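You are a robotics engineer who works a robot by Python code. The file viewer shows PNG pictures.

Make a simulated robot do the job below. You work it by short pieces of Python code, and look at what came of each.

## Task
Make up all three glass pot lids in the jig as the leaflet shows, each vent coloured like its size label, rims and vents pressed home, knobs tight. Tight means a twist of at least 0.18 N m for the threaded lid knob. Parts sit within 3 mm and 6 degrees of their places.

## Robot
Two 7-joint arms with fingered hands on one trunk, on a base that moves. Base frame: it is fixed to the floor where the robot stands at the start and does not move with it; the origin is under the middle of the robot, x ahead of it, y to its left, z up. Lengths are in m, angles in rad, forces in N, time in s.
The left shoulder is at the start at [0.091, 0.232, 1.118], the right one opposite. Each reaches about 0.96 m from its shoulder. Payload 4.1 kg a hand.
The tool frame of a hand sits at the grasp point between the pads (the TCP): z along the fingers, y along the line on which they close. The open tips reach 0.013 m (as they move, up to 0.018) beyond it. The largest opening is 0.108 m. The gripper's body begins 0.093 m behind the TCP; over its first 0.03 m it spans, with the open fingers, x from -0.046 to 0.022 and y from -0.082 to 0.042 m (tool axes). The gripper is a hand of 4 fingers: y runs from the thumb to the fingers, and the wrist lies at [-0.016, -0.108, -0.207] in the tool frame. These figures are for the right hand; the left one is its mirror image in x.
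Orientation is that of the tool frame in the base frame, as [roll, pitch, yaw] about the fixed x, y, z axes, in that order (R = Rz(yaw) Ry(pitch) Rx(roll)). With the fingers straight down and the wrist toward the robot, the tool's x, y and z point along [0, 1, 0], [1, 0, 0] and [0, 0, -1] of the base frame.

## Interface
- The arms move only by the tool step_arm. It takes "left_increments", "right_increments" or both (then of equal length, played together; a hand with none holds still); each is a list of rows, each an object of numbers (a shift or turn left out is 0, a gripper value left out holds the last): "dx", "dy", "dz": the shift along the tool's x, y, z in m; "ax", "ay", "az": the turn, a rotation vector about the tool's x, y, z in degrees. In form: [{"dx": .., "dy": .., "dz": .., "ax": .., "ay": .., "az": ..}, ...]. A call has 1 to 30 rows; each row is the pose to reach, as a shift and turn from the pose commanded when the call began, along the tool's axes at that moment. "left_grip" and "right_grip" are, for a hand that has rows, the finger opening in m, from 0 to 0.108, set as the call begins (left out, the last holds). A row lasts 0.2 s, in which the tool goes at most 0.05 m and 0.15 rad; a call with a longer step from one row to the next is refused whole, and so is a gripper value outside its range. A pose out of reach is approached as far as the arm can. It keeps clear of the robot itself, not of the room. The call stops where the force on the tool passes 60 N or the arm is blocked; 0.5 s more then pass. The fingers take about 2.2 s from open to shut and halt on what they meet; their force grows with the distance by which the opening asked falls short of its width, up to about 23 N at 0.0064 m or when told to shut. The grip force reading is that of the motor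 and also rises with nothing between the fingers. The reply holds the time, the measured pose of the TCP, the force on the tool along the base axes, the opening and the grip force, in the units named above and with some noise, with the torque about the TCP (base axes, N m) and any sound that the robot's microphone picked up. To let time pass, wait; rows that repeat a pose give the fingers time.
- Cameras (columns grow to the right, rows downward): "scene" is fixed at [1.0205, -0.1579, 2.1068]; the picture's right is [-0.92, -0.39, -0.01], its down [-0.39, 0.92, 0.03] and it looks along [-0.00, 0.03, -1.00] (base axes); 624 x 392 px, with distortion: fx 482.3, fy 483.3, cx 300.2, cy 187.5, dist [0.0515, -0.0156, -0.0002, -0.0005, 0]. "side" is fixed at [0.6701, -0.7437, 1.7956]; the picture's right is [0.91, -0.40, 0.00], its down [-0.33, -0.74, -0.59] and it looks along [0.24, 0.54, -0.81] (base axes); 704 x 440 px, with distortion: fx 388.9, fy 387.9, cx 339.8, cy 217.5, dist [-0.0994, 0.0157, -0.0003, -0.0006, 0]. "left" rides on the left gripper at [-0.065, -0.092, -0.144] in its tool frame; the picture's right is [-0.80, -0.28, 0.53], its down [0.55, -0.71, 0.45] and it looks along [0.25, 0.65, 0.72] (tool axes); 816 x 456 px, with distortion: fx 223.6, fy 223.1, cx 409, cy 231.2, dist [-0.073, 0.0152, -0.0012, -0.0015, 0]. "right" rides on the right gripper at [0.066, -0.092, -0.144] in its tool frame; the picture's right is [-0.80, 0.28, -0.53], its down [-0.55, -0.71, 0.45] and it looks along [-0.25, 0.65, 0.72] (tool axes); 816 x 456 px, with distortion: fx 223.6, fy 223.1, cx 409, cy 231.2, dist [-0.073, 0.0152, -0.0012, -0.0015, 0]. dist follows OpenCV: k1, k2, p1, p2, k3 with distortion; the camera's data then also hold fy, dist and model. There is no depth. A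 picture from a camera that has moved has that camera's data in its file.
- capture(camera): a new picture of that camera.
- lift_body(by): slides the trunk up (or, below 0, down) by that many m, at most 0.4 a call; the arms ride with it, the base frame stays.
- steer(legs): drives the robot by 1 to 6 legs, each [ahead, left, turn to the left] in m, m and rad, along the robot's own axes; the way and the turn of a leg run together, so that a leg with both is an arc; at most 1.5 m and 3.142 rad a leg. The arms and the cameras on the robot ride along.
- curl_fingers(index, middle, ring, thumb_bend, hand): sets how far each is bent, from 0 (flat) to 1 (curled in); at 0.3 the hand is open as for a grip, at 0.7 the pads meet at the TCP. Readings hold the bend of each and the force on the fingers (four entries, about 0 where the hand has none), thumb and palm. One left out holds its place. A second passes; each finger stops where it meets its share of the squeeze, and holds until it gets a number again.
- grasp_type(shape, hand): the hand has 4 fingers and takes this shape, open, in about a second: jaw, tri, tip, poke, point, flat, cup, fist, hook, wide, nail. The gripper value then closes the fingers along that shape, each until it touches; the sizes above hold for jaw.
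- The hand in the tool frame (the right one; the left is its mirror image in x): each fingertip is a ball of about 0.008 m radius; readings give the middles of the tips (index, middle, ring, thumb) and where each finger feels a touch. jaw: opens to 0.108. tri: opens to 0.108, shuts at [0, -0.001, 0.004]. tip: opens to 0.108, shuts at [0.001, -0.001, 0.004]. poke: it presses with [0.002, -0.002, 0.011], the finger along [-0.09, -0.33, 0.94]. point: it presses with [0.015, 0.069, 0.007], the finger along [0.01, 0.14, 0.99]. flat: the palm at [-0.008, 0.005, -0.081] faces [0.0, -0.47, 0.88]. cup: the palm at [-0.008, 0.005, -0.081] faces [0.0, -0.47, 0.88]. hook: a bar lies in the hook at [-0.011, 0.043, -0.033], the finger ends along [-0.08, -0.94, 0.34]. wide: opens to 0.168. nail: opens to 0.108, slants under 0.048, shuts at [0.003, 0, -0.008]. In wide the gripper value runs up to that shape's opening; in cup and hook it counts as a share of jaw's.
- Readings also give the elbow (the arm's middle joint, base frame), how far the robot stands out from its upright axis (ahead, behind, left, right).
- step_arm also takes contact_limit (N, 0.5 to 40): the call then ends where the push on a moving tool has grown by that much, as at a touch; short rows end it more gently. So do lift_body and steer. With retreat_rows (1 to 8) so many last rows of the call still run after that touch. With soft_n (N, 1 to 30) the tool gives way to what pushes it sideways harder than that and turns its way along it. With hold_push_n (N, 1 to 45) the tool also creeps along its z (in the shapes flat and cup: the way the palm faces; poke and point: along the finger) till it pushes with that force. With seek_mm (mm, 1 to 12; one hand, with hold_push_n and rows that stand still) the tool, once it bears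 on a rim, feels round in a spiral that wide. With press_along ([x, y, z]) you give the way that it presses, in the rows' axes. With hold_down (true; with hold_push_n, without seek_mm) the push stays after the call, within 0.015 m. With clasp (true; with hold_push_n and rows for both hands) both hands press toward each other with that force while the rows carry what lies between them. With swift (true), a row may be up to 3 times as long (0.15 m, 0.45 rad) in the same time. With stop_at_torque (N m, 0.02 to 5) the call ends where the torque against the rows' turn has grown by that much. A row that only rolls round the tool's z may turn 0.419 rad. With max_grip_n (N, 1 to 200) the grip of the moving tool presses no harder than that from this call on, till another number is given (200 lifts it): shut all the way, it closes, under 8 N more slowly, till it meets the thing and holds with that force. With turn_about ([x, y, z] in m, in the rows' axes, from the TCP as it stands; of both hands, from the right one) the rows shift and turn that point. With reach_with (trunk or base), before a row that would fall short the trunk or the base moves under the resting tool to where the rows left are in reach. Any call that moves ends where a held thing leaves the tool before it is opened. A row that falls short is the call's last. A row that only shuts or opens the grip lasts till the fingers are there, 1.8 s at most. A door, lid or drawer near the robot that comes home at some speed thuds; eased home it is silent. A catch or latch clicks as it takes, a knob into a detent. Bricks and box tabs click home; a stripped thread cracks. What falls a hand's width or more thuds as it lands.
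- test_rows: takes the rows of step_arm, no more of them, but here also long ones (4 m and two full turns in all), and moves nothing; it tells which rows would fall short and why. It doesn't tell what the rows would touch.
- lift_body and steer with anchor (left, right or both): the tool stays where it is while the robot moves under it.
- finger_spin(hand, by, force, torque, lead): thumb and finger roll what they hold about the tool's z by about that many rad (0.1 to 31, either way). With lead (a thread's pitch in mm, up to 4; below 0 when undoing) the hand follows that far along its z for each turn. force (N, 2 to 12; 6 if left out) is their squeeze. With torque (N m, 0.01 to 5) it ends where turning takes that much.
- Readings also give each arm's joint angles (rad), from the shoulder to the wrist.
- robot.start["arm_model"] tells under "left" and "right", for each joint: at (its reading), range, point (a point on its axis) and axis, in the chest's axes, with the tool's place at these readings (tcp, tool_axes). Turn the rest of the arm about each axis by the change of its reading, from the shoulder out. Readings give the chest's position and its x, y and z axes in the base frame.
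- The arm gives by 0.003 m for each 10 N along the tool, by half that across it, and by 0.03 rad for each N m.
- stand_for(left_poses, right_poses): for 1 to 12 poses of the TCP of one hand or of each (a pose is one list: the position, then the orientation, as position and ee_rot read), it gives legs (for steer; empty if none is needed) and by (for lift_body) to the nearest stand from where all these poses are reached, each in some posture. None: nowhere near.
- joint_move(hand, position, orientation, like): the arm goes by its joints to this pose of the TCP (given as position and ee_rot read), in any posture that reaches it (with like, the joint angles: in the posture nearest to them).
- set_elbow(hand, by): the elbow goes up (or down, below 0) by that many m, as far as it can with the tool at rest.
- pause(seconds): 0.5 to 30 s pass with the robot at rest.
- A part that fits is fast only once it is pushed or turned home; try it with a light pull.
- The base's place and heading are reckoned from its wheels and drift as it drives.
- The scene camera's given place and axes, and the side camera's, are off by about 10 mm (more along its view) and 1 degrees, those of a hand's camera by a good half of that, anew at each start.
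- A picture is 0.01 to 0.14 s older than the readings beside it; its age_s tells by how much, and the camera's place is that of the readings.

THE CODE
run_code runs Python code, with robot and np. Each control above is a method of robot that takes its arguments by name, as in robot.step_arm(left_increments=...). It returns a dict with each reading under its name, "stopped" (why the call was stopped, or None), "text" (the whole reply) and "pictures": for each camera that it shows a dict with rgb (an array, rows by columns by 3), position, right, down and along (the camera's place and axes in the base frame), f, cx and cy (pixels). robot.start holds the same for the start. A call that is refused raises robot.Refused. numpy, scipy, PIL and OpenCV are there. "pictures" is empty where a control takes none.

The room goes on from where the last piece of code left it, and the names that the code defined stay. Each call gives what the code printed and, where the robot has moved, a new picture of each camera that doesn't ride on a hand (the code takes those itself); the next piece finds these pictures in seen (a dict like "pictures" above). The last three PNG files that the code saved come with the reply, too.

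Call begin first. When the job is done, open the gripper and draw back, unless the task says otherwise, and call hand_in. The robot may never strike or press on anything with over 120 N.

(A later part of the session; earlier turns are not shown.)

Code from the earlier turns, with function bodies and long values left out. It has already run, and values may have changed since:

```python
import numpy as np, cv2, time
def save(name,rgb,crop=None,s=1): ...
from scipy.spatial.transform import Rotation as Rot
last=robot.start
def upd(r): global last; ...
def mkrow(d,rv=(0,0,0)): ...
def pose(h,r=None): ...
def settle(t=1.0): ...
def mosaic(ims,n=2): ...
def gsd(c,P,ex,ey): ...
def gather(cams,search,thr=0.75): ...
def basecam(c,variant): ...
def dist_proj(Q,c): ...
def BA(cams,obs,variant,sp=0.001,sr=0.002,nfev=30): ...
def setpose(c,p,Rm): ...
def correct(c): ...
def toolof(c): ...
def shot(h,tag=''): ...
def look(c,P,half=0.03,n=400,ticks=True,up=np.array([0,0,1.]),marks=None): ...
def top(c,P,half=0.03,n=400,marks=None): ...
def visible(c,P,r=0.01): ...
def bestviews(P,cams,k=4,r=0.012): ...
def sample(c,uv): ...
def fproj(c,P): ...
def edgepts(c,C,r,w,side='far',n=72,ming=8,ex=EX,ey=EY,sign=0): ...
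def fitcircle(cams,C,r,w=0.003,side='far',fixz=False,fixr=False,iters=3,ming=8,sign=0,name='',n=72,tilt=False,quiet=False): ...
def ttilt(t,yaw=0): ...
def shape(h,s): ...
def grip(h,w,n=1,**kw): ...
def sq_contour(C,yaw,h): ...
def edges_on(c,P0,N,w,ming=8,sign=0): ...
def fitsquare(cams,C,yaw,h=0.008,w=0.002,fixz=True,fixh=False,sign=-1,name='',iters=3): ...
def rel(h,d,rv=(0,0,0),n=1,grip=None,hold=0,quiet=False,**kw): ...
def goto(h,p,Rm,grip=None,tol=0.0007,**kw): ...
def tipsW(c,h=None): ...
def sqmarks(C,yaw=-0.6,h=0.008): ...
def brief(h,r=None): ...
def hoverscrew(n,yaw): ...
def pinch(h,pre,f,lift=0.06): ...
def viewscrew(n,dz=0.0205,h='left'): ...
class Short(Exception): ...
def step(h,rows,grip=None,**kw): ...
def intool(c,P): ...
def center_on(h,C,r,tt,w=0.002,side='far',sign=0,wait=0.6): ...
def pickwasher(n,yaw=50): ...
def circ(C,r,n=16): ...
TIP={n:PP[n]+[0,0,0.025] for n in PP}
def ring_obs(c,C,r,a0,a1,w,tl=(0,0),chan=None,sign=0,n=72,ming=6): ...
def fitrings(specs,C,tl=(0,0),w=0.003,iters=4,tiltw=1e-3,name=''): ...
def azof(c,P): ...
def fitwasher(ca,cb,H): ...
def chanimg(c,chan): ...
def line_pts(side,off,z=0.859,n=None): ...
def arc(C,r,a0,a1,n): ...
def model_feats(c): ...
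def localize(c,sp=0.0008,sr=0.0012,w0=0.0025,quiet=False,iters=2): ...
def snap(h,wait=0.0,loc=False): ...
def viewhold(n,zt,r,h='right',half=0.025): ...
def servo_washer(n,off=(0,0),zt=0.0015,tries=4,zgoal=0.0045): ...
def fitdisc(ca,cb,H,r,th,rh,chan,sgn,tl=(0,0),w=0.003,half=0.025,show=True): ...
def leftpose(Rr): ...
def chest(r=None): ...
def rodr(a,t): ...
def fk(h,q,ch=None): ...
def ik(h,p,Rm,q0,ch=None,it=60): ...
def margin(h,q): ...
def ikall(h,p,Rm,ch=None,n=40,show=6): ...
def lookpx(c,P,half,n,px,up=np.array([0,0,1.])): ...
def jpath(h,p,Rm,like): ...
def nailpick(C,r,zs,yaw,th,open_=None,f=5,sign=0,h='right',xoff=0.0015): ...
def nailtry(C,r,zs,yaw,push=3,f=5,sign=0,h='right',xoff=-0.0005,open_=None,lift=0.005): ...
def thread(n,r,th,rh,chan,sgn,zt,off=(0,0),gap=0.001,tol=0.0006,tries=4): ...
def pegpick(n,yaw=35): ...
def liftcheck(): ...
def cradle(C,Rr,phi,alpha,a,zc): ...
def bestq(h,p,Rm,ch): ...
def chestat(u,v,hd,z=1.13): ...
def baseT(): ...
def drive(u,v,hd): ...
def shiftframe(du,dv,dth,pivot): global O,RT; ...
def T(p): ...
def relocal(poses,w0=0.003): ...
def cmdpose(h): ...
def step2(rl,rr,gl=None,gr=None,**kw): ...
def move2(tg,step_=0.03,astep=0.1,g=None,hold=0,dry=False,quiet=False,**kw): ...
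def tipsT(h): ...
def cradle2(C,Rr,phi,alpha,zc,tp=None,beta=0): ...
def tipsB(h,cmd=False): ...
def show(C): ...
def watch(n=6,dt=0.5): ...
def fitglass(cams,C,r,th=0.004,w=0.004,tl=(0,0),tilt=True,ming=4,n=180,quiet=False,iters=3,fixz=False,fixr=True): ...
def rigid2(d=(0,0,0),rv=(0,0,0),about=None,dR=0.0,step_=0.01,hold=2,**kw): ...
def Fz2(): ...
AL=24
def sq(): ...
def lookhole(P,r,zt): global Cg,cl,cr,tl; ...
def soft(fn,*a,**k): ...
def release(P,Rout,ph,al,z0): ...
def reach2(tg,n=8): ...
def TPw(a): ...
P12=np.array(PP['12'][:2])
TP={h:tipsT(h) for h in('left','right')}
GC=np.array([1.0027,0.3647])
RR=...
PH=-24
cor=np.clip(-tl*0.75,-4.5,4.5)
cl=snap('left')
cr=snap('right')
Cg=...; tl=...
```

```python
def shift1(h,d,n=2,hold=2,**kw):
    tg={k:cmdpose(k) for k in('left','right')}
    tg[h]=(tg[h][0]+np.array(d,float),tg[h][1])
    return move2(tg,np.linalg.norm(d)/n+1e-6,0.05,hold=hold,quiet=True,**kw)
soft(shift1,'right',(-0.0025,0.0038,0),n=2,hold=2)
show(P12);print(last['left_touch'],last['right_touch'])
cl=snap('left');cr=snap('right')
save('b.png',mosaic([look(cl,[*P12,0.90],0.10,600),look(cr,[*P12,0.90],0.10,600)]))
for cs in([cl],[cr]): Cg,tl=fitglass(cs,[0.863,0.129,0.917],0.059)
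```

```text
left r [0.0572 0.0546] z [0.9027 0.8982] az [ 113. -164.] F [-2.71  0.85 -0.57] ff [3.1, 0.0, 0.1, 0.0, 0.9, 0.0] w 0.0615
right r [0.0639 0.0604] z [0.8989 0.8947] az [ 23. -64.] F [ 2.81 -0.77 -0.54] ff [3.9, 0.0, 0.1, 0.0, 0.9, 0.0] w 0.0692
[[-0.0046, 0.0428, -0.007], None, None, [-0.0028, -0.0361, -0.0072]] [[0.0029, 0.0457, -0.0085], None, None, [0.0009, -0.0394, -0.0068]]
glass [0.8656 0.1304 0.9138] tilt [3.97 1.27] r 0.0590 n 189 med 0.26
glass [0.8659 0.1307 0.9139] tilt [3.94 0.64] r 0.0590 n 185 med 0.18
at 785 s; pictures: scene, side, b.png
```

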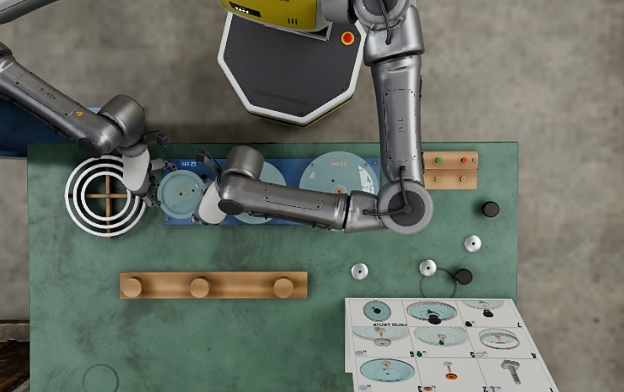

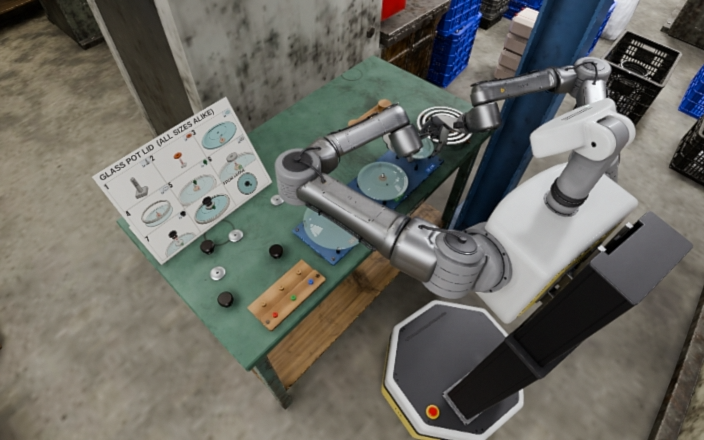

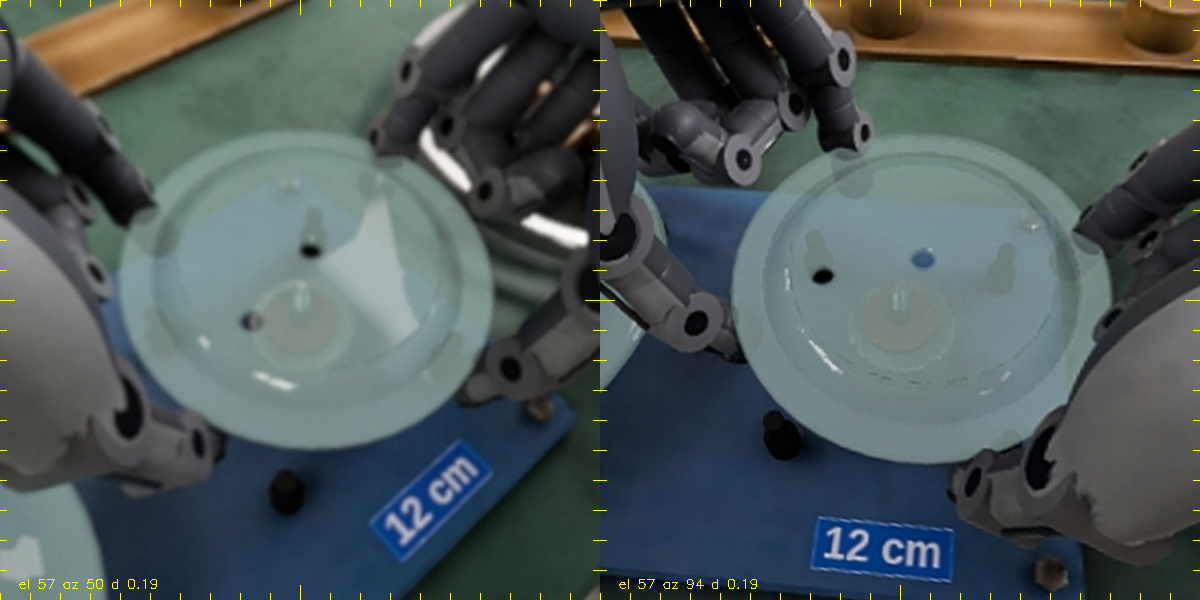

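```python
soft(rigid2,(-0.0065,-0.0028,-0.003),(-3.2,-0.5,0),about=Cg,dR=-0.0003,step_=0.003,hold=3); show(P12)
lookhole(P12,0.059,0.911)
```

```text
left r [0.0559 0.0608] z [0.8969 0.8957] az [ 119. -161.] F [-3.56  0.93 -0.49] ff [3.6, 0.1, 0.0, 0.0, 1.1, 0.0] w 0.0617
right r [0.0574 0.0611] z [0.895 0.896] az [ 21. -70.] F [ 3.17 -1.21 -0.43] ff [4.3, 0.0, 0.1, 0.0, 1.6, 0.1] w 0.0695
loc left dp [-0.2  0.3  1. ] dr [ 0.03 -0.01  0.05] n 118 inl 56
loc right dp [-0.4 -0.1  0.2] dr [ 0.02  0.03 -0.03] n 143 inl 100
glass [0.8597 0.1277 0.9114] tilt [0.53 0.66] r 0.0590 n 363 med 0.21
at 786 s; pictures: scene, side, a.png
```

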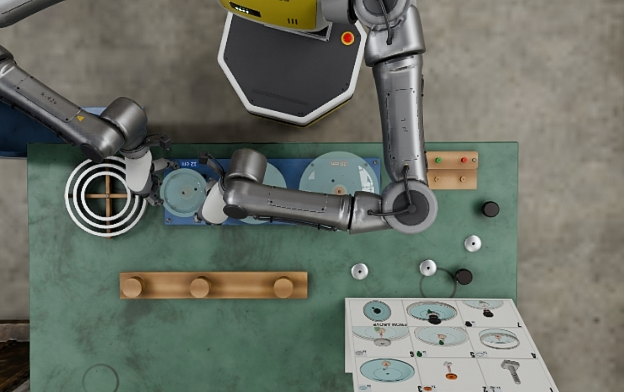

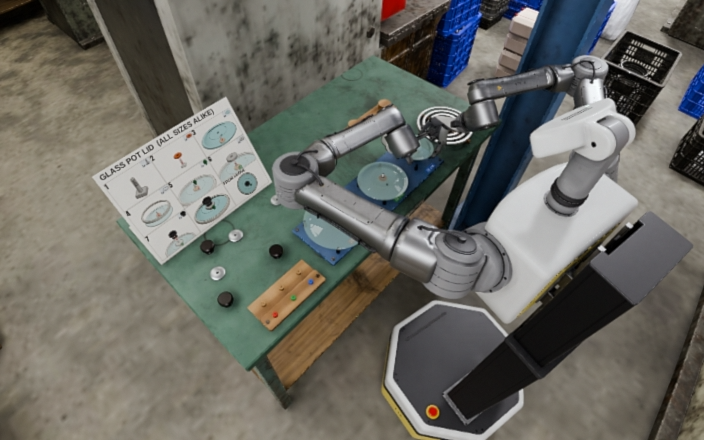

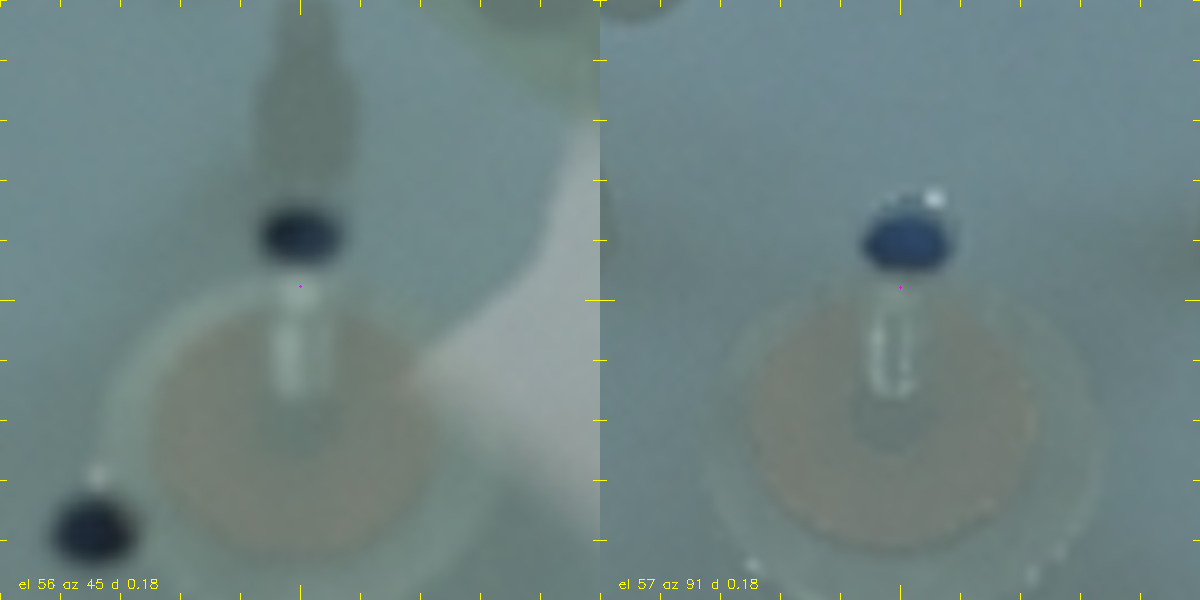

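```python
soft(rigid2,(-0.0005,-0.0005,-0.0075),step_=0.002,hold=3); print(sq(),Fz2())
if Fz2()<-0.3:
    soft(rigid2,(0,0,-0.005),step_=0.002,hold=3); print(sq(),Fz2())
show(P12)
lookhole(P12,0.059,(tipsB('left')[[0,3],2].mean()+tipsB('right')[[0,3],2].mean())/2+0.0155)
save('b.png',mosaic([look(cl,[*P12,0.89],0.10,600),look(cr,[*P12,0.89],0.10,600)]))
```

```text
3.676497139128783 -0.9
4.17517925605059 -0.84
left r [0.0577 0.0621] z [0.8827 0.8831] az [ 120. -162.] F [-3.49  1.85 -0.35] ff [4.4, 0.0, 0.0, 0.0, 0.9, 0.0] w 0.0621
right r [0.0541 0.0608] z [0.8834 0.8841] az [ 21. -71.] F [ 4.06 -1.73 -0.49] ff [4.7, 0.0, 0.1, 0.0, 2.8, 0.1] w 0.0666
loc left dp [-1.   0.3  0.5] dr [0.04 0.02 0.01] n 103 inl 60
loc right dp [-0.6  0.8  0.4] dr [ 0.03 -0.01  0.01] n 134 inl 86
glass [0.8575 0.1283 0.8993] tilt [-0.01 -0.82] r 0.0590 n 375 med 0.22
at 789 s; pictures: scene, side, a.png, b.png
```

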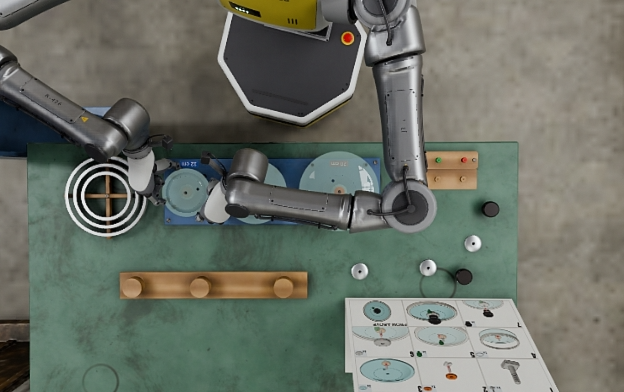

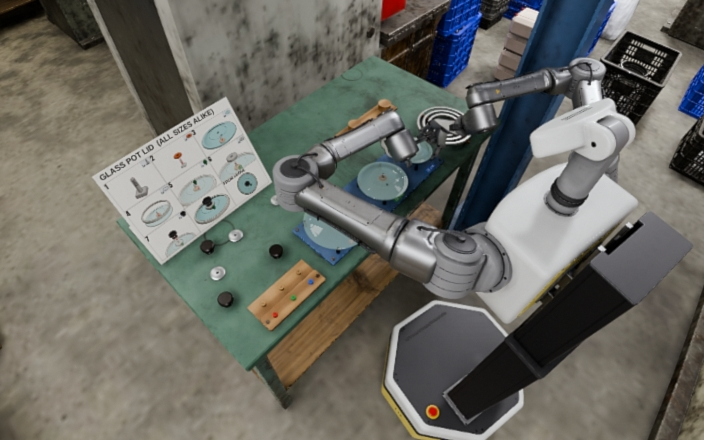

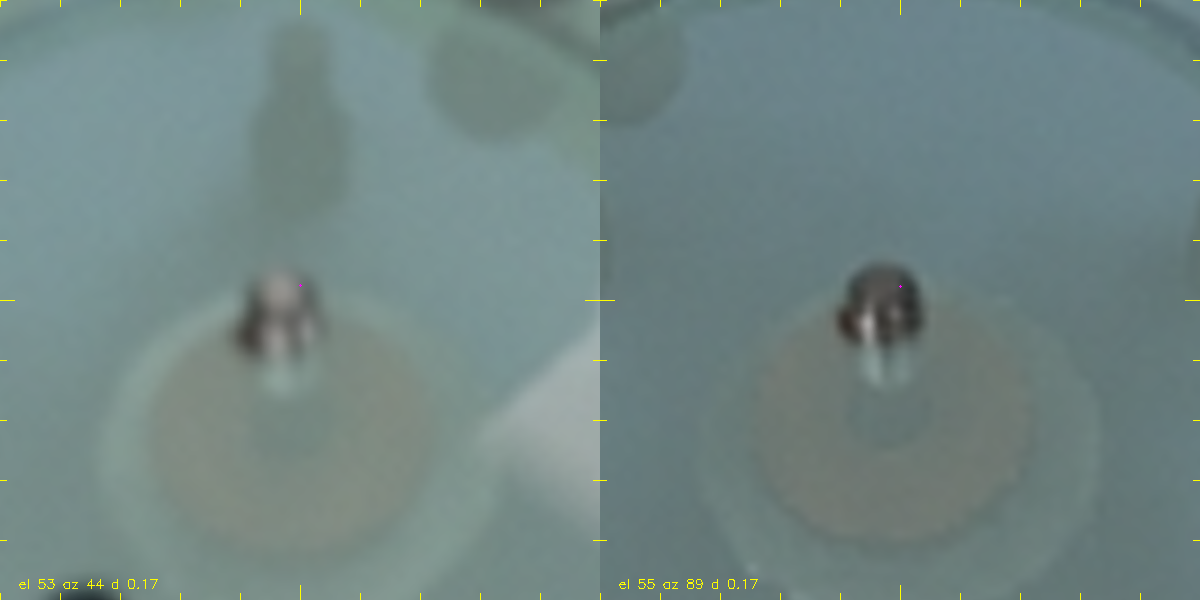

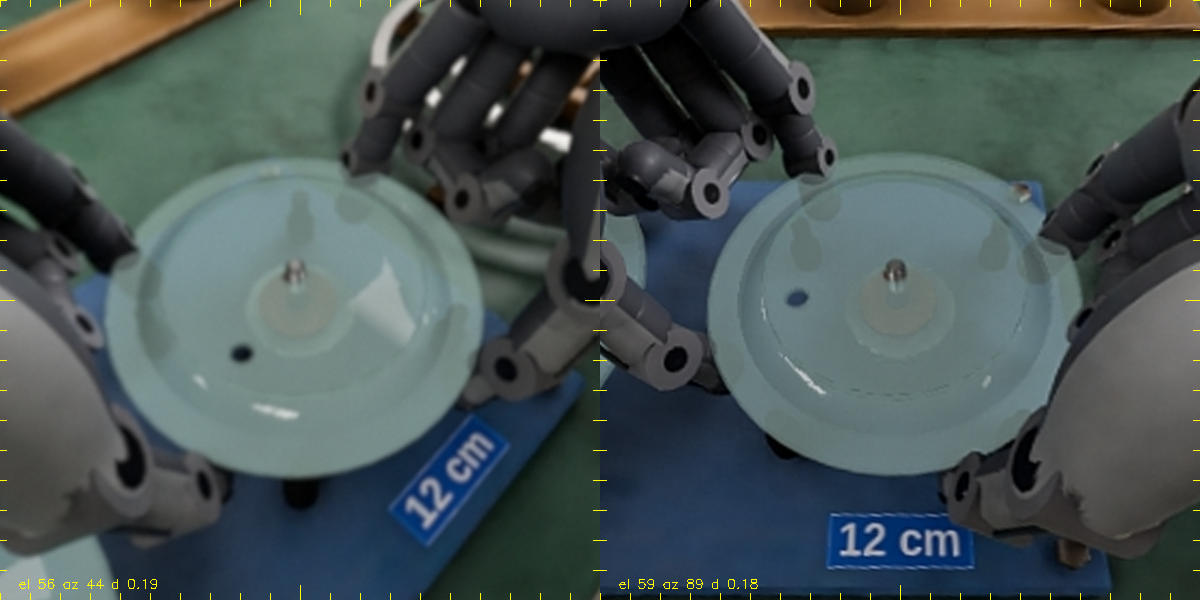

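```python
soft(rigid2,(0.0016,-0.0004,-0.003),(0,0.4,-4),about=Cg,step_=0.002,hold=2); print(sq(),Fz2())
soft(rigid2,(0,0,-0.006),step_=0.002,hold=3); print(sq(),Fz2())
for i in range(4):
    if Fz2()>0.0: break
    soft(rigid2,(0,0,-0.0015),step_=0.002,hold=4); print(sq(),Fz2())
show(P12)
lookhole(P12,0.059,0.887)
save('b.png',mosaic([look(cl,[*P12,0.885],0.10,600),look(cr,[*P12,0.885],0.10,600)]))
```

```text
3.674857238748813 -1.17
5.272254772540879 -1.24
5.310195608917587 -0.96
5.258865555533125 -0.30000000000000004
4.762775407593447 3.7800000000000002
left r [0.0578 0.0607] z [0.8696 0.87  ] az [ 115. -166.] F [-4.26  1.76  0.79] ff [5.2, 0.0, 0.0, 0.0, 0.8, 0.0] w 0.0619
right r [0.0568 0.0601] z [0.8701 0.8721] az [ 17. -72.] F [ 4.06 -2.9   2.99] ff [5.4, 0.0, 0.1, 0.0, 3.0, 0.0] w 0.0686
loc left dp [0.3 0.5 0.2] dr [ 0.02 -0.04  0.04] n 104 inl 54
loc right dp [-0.1  0.1 -0.8] dr [ 0.01 -0.03  0.01] n 130 inl 83
glass [0.8596 0.1282 0.8873] tilt [-0.07 -0.48] r 0.0590 n 373 med 0.21
at 796 s; pictures: scene, side, a.png, b.png
```

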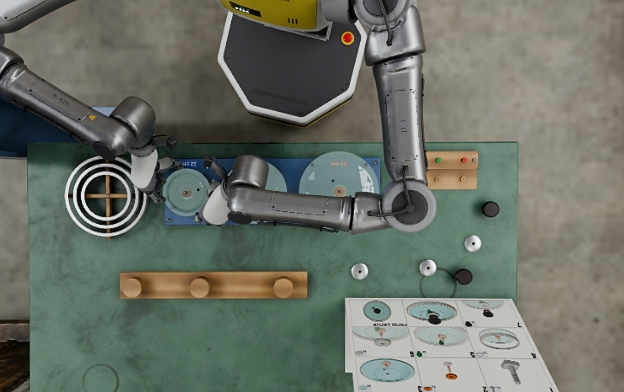

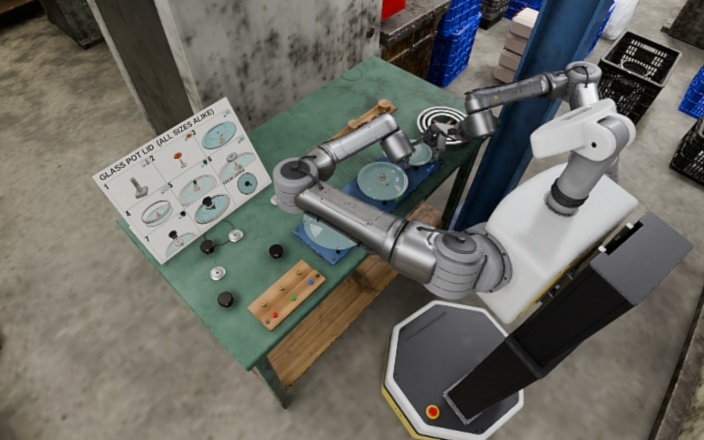

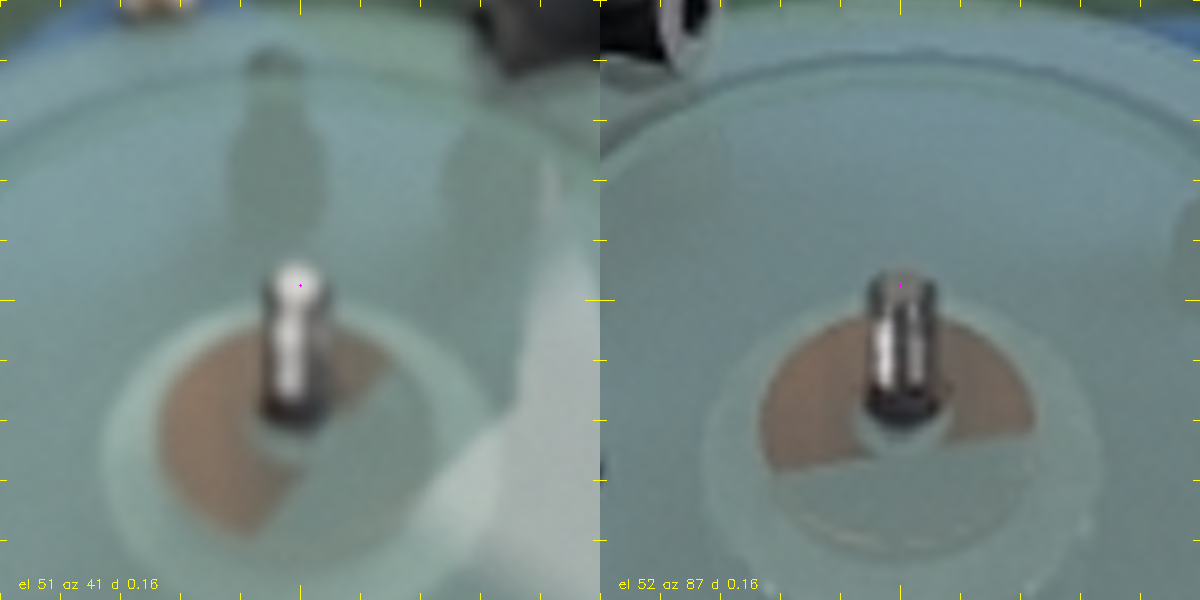

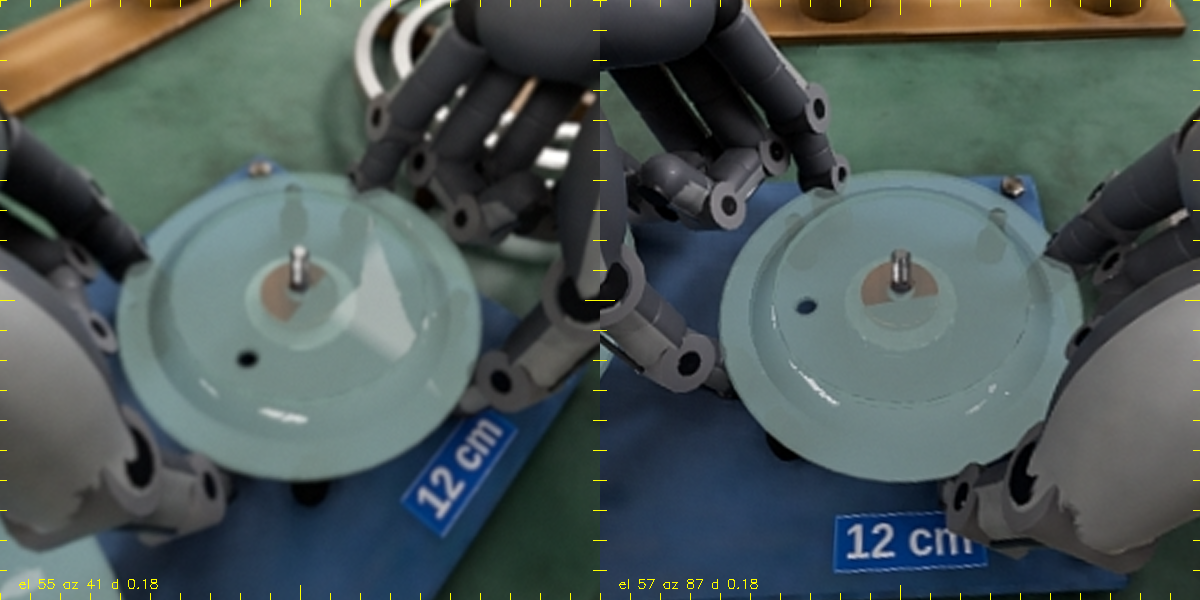

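```python
PH=-28
for i in range(3):
    r=soft(move2,cradle2(P12,0.0665,PH,AL,0.8725,TP),0.0015,0.03,hold=3,quiet=True)
    if r is not None: break
show(P12)
for i in range(3):
    r=soft(move2,cradle2(P12,0.0715,PH,AL,0.880,TP),0.002,0.03,hold=2,quiet=True)
    if r is not None: break
show(P12)
move2(cradle2(P12,0.076,PH,AL,0.908,TP),0.008,0.05,hold=2,quiet=True)
cl=snap('left',loc=True);cr=snap('right',loc=True)
for cs in([cl],[cr],[cl,cr]): Cg,tl=fitglass(cs,[*P12,0.886],0.059)
save('a.png',mosaic([look(cl,[*P12,0.885],0.1,600),look(cr,[*P12,0.885],0.1,600)]))
move2(cradle2(P12,0.085,PH,AL,0.965,TP),0.02,0.05,quiet=True)
```

```text
left r [0.0662 0.0663] z [0.872  0.8718] az [ 113. -168.] F [-0.14 -0.12 -0.03] ff [0.1, 0.2, 0.0, 0.0, 0.0, 0.0] w 0.0685
right r [0.0661 0.0689] z [0.8718 0.8729] az [ 11. -68.] F [0.05 0.04 0.08] ff [0.1, 0.0, 0.0, 0.1, 0.1, 0.0] w 0.071
left r [0.0714 0.0724] z [0.8806 0.8804] az [ 117. -172.] F [ 0.14  0.12 -0.17] ff [0.0, 0.1, 0.1, 0.0, 0.1, 0.0] w 0.0685
right r [0.0724 0.0754] z [0.8784 0.8795] az [  7. -64.] F [ 0.29 -0.4   0.05] ff [0.0, 0.0, 0.0, 0.0, 0.0, 0.0] w 0.071
loc left dp [-0.4  0.2  1.1] dr [ 0.01 -0.03  0.02] n 126 inl 67
loc right dp [ 0.6 -0.   0.1] dr [ 0.03 -0.01 -0.01] n 148 inl 92
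glass [0.8591 0.128  0.8878] tilt [ 0.2 -0.4] r 0.0590 n 193 med 0.22
glass [0.8602 0.1275 0.8881] tilt [-0.32  0.05] r 0.0590 n 194 med 0.17
glass [0.8597 0.128  0.887 ] tilt [ 0.58 -0.69] r 0.0590 n 385 med 0.25
at 804 s; pictures: scene, side, a.png
```

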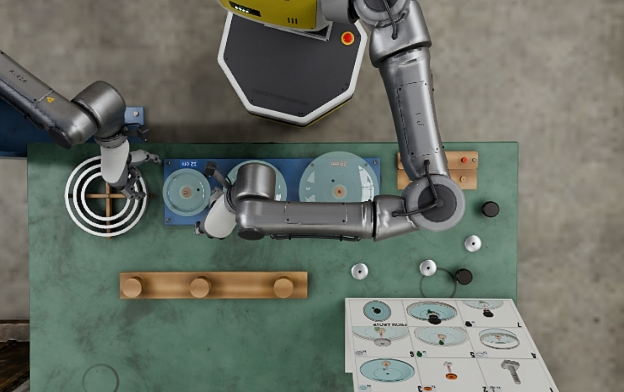

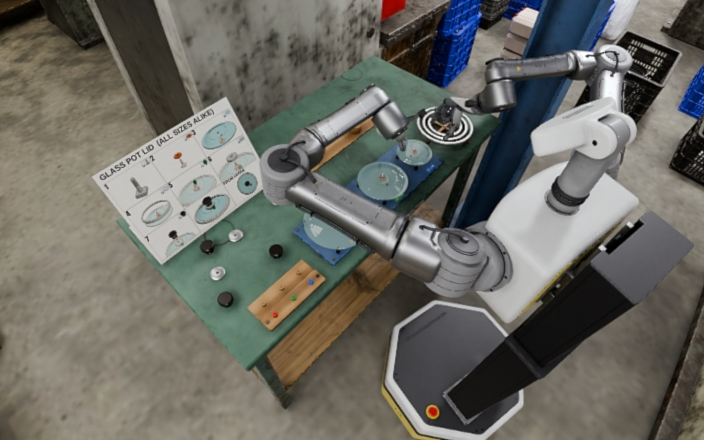

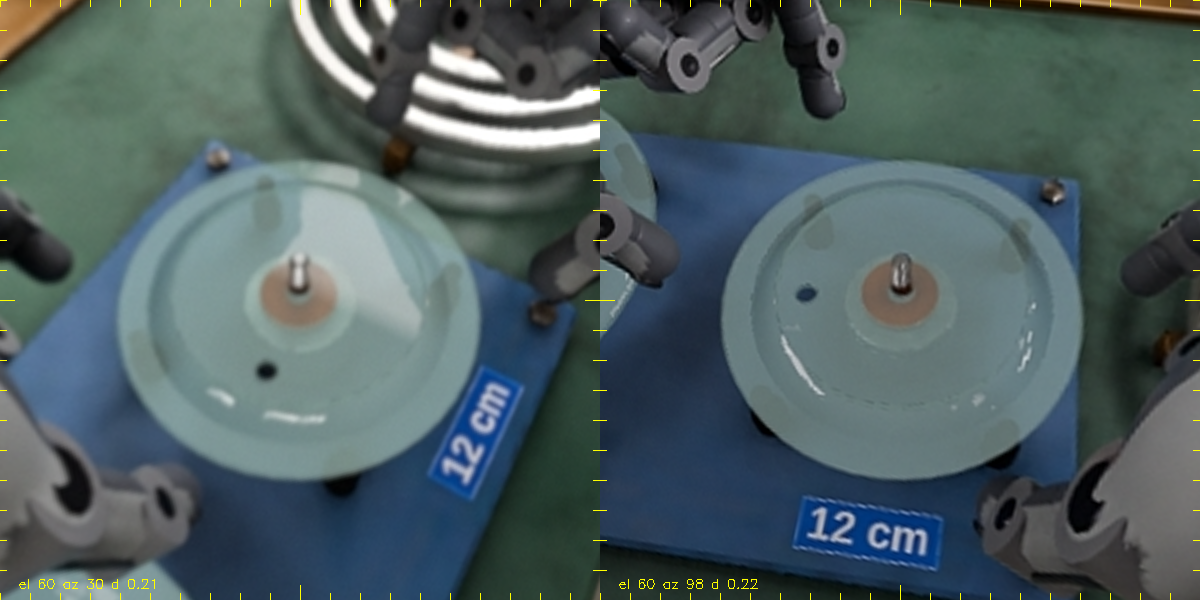

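```python
print('elbows',T(np.array(last['left_elbow'])),T(np.array(last['right_elbow'])))
RC=np.array([1.0645,0.1355])
TPa=TPw(0.0545)
for al in(10,16,22):
  for phi in(-15,-20,-25,-35,-45):
    print(al,phi,[reach2(cradle2(RC,0.11,phi,al,z,TPa))[:110] for z in(0.95,0.865)])
```

```text
elbows [0.3305 0.1365 1.195 ] [ 1.2229 -0.245   1.214 ]
10 -15 ['ok', 'ok']
10 -20 ['ok', 'ok']
10 -25 ['ok', 'ok']
10 -35 ['ok', 'ok']
10 -45 ['ok', 'ok']
16 -15 ['ok', 'ok']
16 -20 ['ok', 'ok']
16 -25 ['ok', 'ok']
16 -35 ['ok', 'ok']
16 -45 ['ok', 'ok']
22 -15 ['ok', 'ok']
22 -20 ['ok', 'ok']
22 -25 ['ok', 'ok']
22 -35 ['ok', 'ok']
22 -45 ['ok', 'ok']
at 804 s; pictures: scene, side
```

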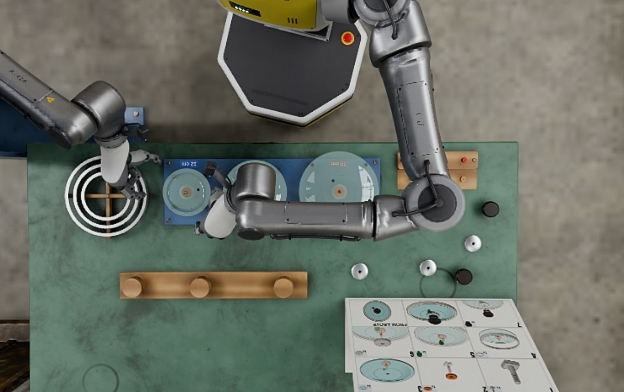

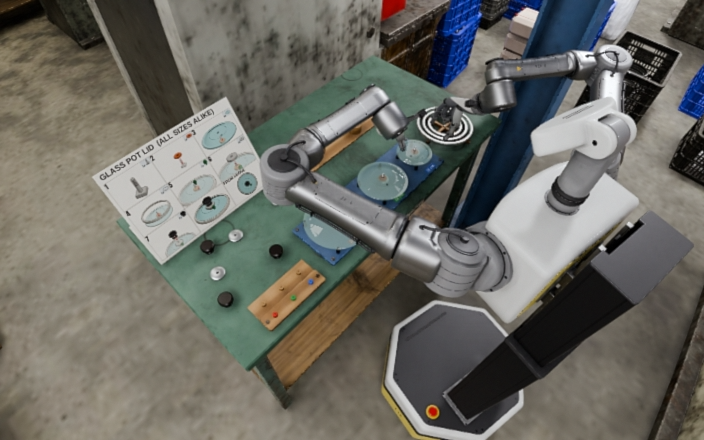

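```python
def predict(h,p1,R1,n=10):
    p0,R0=pose(h); q=np.array(last[h+'_joint angles'])
    rv=Rot.from_matrix(R1@R0.T).as_rotvec(); mx=0
    for i in range(1,n+1):
        q,pts=ik(h,p0+(p1-p0)*i/n,Rot.from_rotvec(rv*i/n).as_matrix()@R0,q)
        if q is None: return None,None
    return q,pts
print(fk('right',last['right_joint angles'])[2].round(3))
for al,phi in((12,-15),(12,-20),(12,-45),(22,-15),(22,-45)):
    tg=cradle2(RC,0.11,phi,al,0.865,TPa)
    q,pts=predict('right',*tg['right']); print(al,phi,None if q is None else (q.round(2),pts[3:].round(3).tolist()))
    q,pts=predict('left',*tg['left']); print('   L',None if q is None else (q.round(2),pts[3:].round(3).tolist()))
```

```text
[[ 0.786 -0.358  1.145]
 [ 0.858 -0.355  1.16 ]
 [ 0.969 -0.331  1.176]
 [ 1.222 -0.243  1.213]
 [ 1.159 -0.153  1.209]
 [ 0.955 -0.054  1.153]
 [ 0.956 -0.016  1.113]]
12 -15 (array([ 1.08,  1.53, -1.38,  1.67, -1.64,  0.53, -2.54]), [[1.238, -0.312, 1.195], [1.26, -0.21, 1.16], [1.177, -0.012, 1.067], [1.179, 0.023, 1.025]])
   L (array([ 1.57,  0.18, -1.39,  1.28, -2.24,  1.23, -1.47]), [[0.573, 0.11, 1.147], [0.681, 0.133, 1.134], [0.894, 0.064, 1.067], [0.91, 0.095, 1.024]])
12 -20 (array([ 1.1 ,  1.55, -1.38,  1.73, -1.81,  0.57, -2.31]), [[1.238, -0.316, 1.201], [1.255, -0.213, 1.166], [1.164, -0.021, 1.067], [1.169, 0.013, 1.025]])
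   L (array([ 1.56,  0.2 , -1.39,  1.26, -2.22,  1.15, -1.58]), [[0.566, 0.113, 1.146], [0.672, 0.14, 1.133], [0.888, 0.079, 1.067], [0.907, 0.109, 1.024]])
12 -45 (array([ 1.1 ,  1.55, -1.3 ,  2.01, -2.24,  1.  , -1.48]), [[1.238, -0.314, 1.203], [1.222, -0.209, 1.173], [1.089, -0.048, 1.067], [1.107, -0.019, 1.025]])
   L (array([ 1.51,  0.21, -1.37,  1.02, -1.9 ,  0.81, -2.33]), [[0.557, 0.116, 1.127], [0.652, 0.17, 1.114], [0.881, 0.159, 1.067], [0.91, 0.178, 1.024]])
22 -15 (array([ 0.94,  1.54, -1.32,  1.6 , -1.23,  0.41, -2.89]), [[1.241, -0.328, 1.177], [1.273, -0.231, 1.135], [1.211, -0.021, 1.055], [1.205, 0.016, 1.015]])
   L (array([ 1.49,  0.26, -1.34,  1.39, -2.33,  1.13, -1.37]), [[0.539, 0.123, 1.126], [0.646, 0.144, 1.115], [0.861, 0.073, 1.055], [0.883, 0.102, 1.014]])
22 -45 (array([ 1.02,  1.61, -1.28,  2.01, -2.27,  0.78, -1.39]), [[1.239, -0.342, 1.207], [1.232, -0.237, 1.171], [1.113, -0.073, 1.055], [1.127, -0.038, 1.015]])
   L (array([ 1.42,  0.25, -1.31,  1.01, -1.77,  0.72, -2.42]), [[0.534, 0.122, 1.102], [0.625, 0.182, 1.087], [0.857, 0.183, 1.055], [0.891, 0.197, 1.014]])
at 804 s; pictures: none, as the robot has not moved
```

```python
z=[mkrow((0,0,0))]*6
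step2(z,z,0.092,0.092); settle(0.6)
TP={h:tipsT(h) for h in('left','right')}; print(TP)
PH=-44;AL=14
mid=(RC+P12)/2
move2(cradle2(mid,0.11,-38,18,0.965,TP),0.03,0.08,quiet=True); print('elbow',T(np.array(last['right_elbow'])),fk('right',last['right_joint angles'])[2][4])
move2(cradle2(RC,0.116,PH,AL,0.96,TP),0.03,0.08,quiet=True); print('elbow',T(np.array(last['right_elbow'])),fk('right',last['right_joint angles'])[2][4])
move2(cradle2(RC,0.116,PH,AL,0.895,TP),0.015,0.08,hold=3,quiet=True); show(RC)
cl=snap('left');cr=snap('right')
save('a.png',mosaic([look(cl,[*RC,0.872],0.13,600),look(cr,[*RC,0.872],0.13,600)]))
save('b.png',mosaic([top(cl,[*RC,0.8754],0.12,600),top(cr,[*RC,0.8754],0.12,600)]))
```

```text
{'left': (array([-0.0003,  0.0544,  0.003 ]), array([ 0.0059, -0.0542,  0.0027])), 'right': (array([0.    , 0.054 , 0.0046]), array([-0.0065, -0.0545,  0.0033]))}
elbow [ 1.2348 -0.3113  1.2324] [ 1.1948 -0.207   1.2277]
elbow [ 1.2324 -0.3484  1.2402] [ 1.2272 -0.2429  1.2313]
left r [0.1161 0.116 ] z [0.8954 0.8955] az [108. 164.] F [ 0.09  0.24 -0.22] ff [0.0, 0.1, 0.1, 0.0, 0.1, 0.1] w 0.092
right r [0.1157 0.1163] z [0.8948 0.895 ] az [-16. -72.] F [ 0.25 -0.02 -0.19] ff [0.1, 0.0, 0.1, 0.1, 0.0, 0.1] w 0.0959
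at 811 s; pictures: scene, side, a.png, b.png
```

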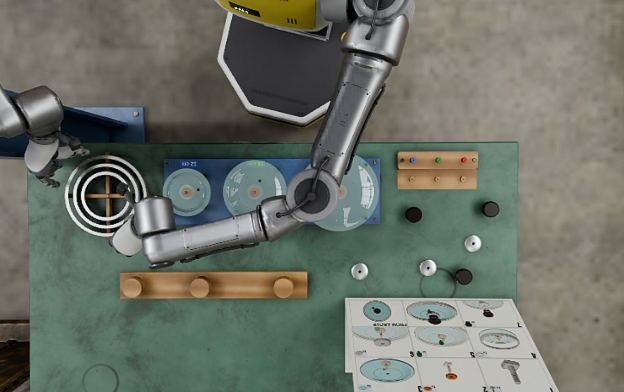

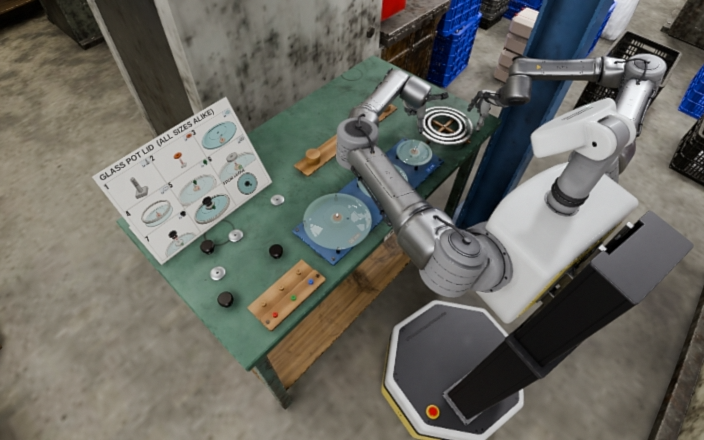

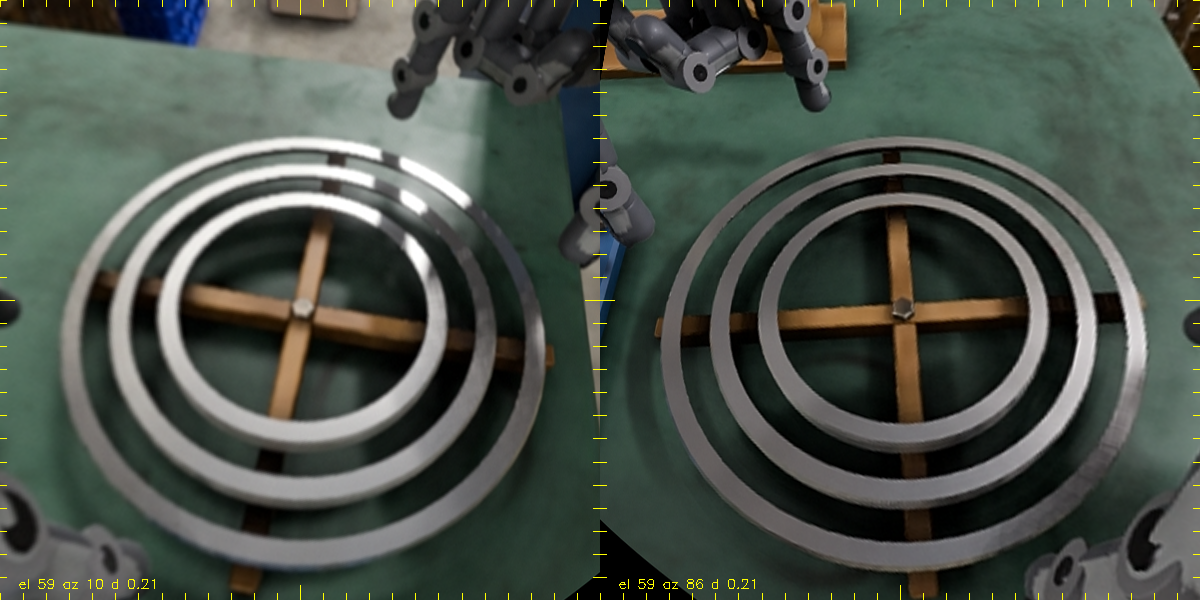

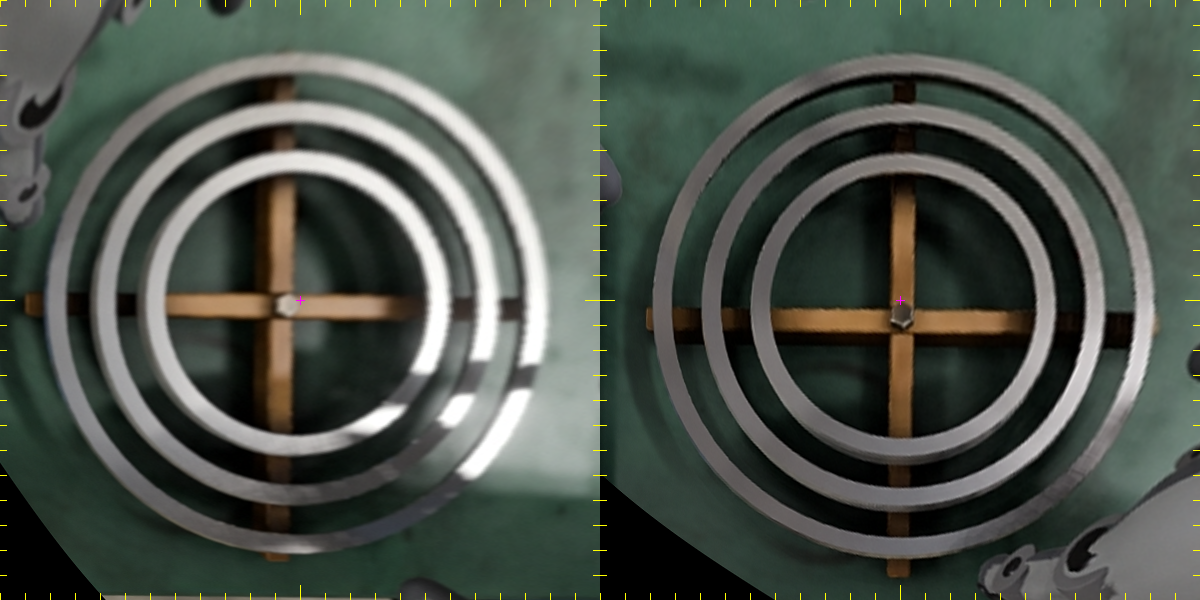

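```python
for th in(0.006,0.008,0.010,0.012):
    print(th)
    for cs in([cl],[cr]): fitglass(cs,[*RC,0.8745],0.1005,th=th,w=0.003,fixr=False,tilt=False)
for r0 in(0.1005,0.0805,0.0605):
    fitcircle([cl,cr],[*RC,0.8745],r0,0.003,'far',ming=4,n=144,name='outer far')
    fitcircle([cl,cr],[*RC,0.8745],r0-0.0075,0.003,'near',ming=4,n=144,name='inner near')
save('a.png',mosaic([look(cr,[RC[0],RC[1]-0.085,0.872],0.03,600),look(cr,[RC[0],RC[1]+0.085,0.872],0.03,600),look(cr,[RC[0]-0.085,RC[1],0.872],0.03,600),look(cl,[RC[0]+0.085,RC[1],0.872],0.03,600)]))
```

```text
0.006
Traceback (most recent call last):
  File "code137", line 3, in <module>
    for cs in([cl],[cr]): fitglass(cs,[*RC,0.8745],0.1005,th=th,w=0.003,fixr=False,tilt=False)
                          ~~~~~~~~^^^^^^^^^^^^^^^^^^^^^^^^^^^^^^^^^^^^^^^^^^^^^^^^^^^^^^^^^^^^
  File "code106", line 13, in fitglass
    o=np.vstack(o);d=np.vstack(d);wt=np.concatenate(wt);dz=np.concatenate(dz);z0=C[2];r0=r
ValueError: need at least one array to concatenate
at 811 s; pictures: none, as the robot has not moved
```

```python
for r0 in(0.1005,0.0805,0.0605):
    fitcircle([cl,cr],[*RC,0.8745],r0,0.003,'far',ming=4,n=144,name='outer far')
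    fitcircle([cl,cr],[*RC,0.8745],r0-0.0075,0.003,'near',ming=4,n=144,name='inner near')
for th in(0.006,0.008,0.010,0.012):
    print(th)
    for cs in([cl],[cr]): fitglass(cs,[*RC,0.8735],0.1005,th=th,w=0.003,fixr=False,fixz=True,tilt=False)
save('a.png',mosaic([look(cr,[RC[0],RC[1]-0.085,0.872],0.03,600),look(cr,[RC[0],RC[1]+0.085,0.872],0.03,600),look(cr,[RC[0]-0.085,RC[1],0.872],0.03,600),look(cl,[RC[0]+0.085,RC[1],0.872],0.03,600)]))
```

```text
outer far [1.0657 0.135  0.872 ] r 0.1022 views 2 n 287 med 0.42 mm tilt 
inner near [1.0653 0.1351 0.8717] r 0.0943 views 2 n 62 med 0.18 mm tilt 
outer far [1.0656 0.1351 0.8719] r 0.0822 views 2 n 232 med 0.36 mm tilt 
inner near [1.0655 0.1352 0.8721] r 0.0742 views 2 n 86 med 0.18 mm tilt 
outer far [1.0656 0.1351 0.8722] r 0.0620 views 2 n 209 med 0.25 mm tilt 
inner near [1.0655 0.1352 0.8723] r 0.0540 views 2 n 106 med 0.18 mm tilt 
0.006
glass [1.0645 0.1345 0.8735] tilt [ 0. -0.] r 0.1011 n 212 med 0.30
glass [1.0658 0.1348 0.8735] tilt [ 0. -0.] r 0.1012 n 198 med 0.16
0.008
glass [1.0645 0.1345 0.8735] tilt [ 0. -0.] r 0.1011 n 212 med 0.31
glass [1.0658 0.1348 0.8735] tilt [ 0. -0.] r 0.1012 n 199 med 0.17
0.01
glass [1.0646 0.1346 0.8735] tilt [ 0. -0.] r 0.1011 n 212 med 0.30
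glass [1.0658 0.1349 0.8735] tilt [ 0. -0.] r 0.1012 n 199 med 0.18
0.012
glass [1.0645 0.1346 0.8735] tilt [ 0. -0.] r 0.1011 n 212 med 0.31
glass [1.0658 0.1348 0.8735] tilt [ 0. -0.] r 0.1012 n 204 med 0.18
at 811 s; pictures: a.png
```

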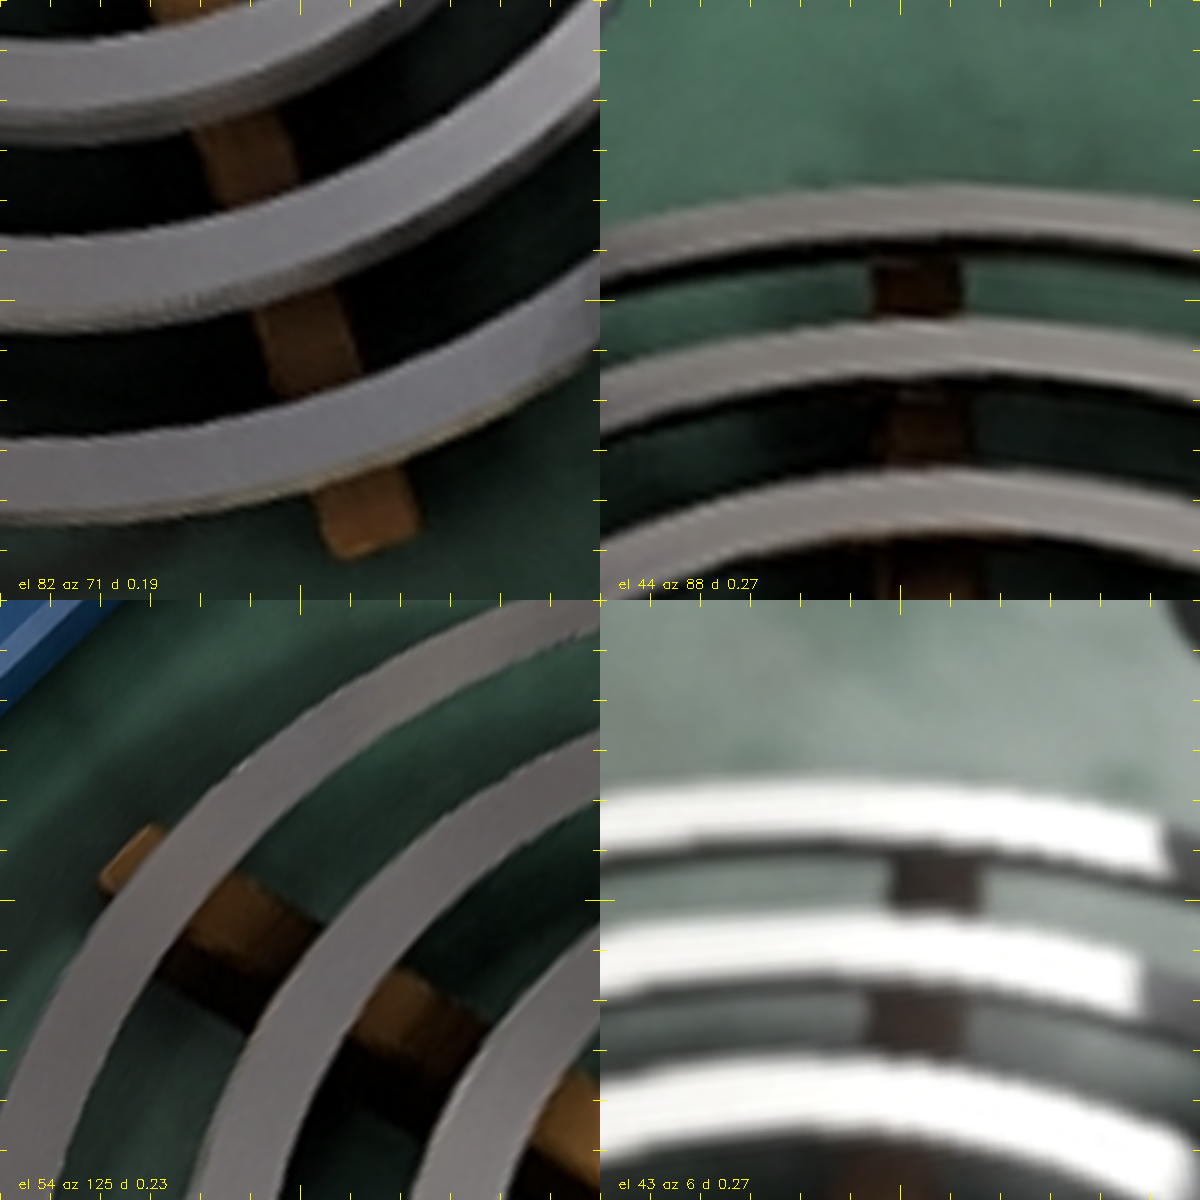

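```python
print(last['left_bend'],last['right_bend'],tipsT('left'),tipsT('right'))
for h in('left','right'):
    r=upd(robot.curl_fingers(index=0.36,thumb_bend=0.36,hand=h))
    print(h,last[h+'_bend'],last[h+'_fingertips'],last[h+'_shape'],last[h+'_gripper_width'])
cl=snap('left');cr=snap('right')
save('a.png',mosaic([look(cl,pose('right')[0]+[0,0,0.02],0.09,600),look(cr,pose('left')[0]+[0,0,0.02],0.09,600)]))
```

```text
[0.35, 0.93, 0.95, 0.36] [0.35, 0.93, 0.95, 0.34] (array([-0.0003,  0.0544,  0.003 ]), array([ 0.0059, -0.0542,  0.0027])) (array([0.    , 0.054 , 0.0046]), array([-0.0065, -0.0545,  0.0033]))
left [0.36, 0.93, 0.95, 0.36] [[-0.0087, 0.0533, 0.0037], [0.0096, -0.0036, -0.0502], [0.0264, -0.0081, -0.0586], [0.0059, -0.0542, 0.0027]] fingers 0.0932
right [0.36, 0.93, 0.95, 0.35] [[0.0092, 0.0539, 0.0051], [-0.0099, -0.0036, -0.0509], [-0.0271, -0.0085, -0.0596], [-0.0064, -0.0529, 0.0026]] fingers 0.0929
at 813 s; pictures: scene, side, a.png
```

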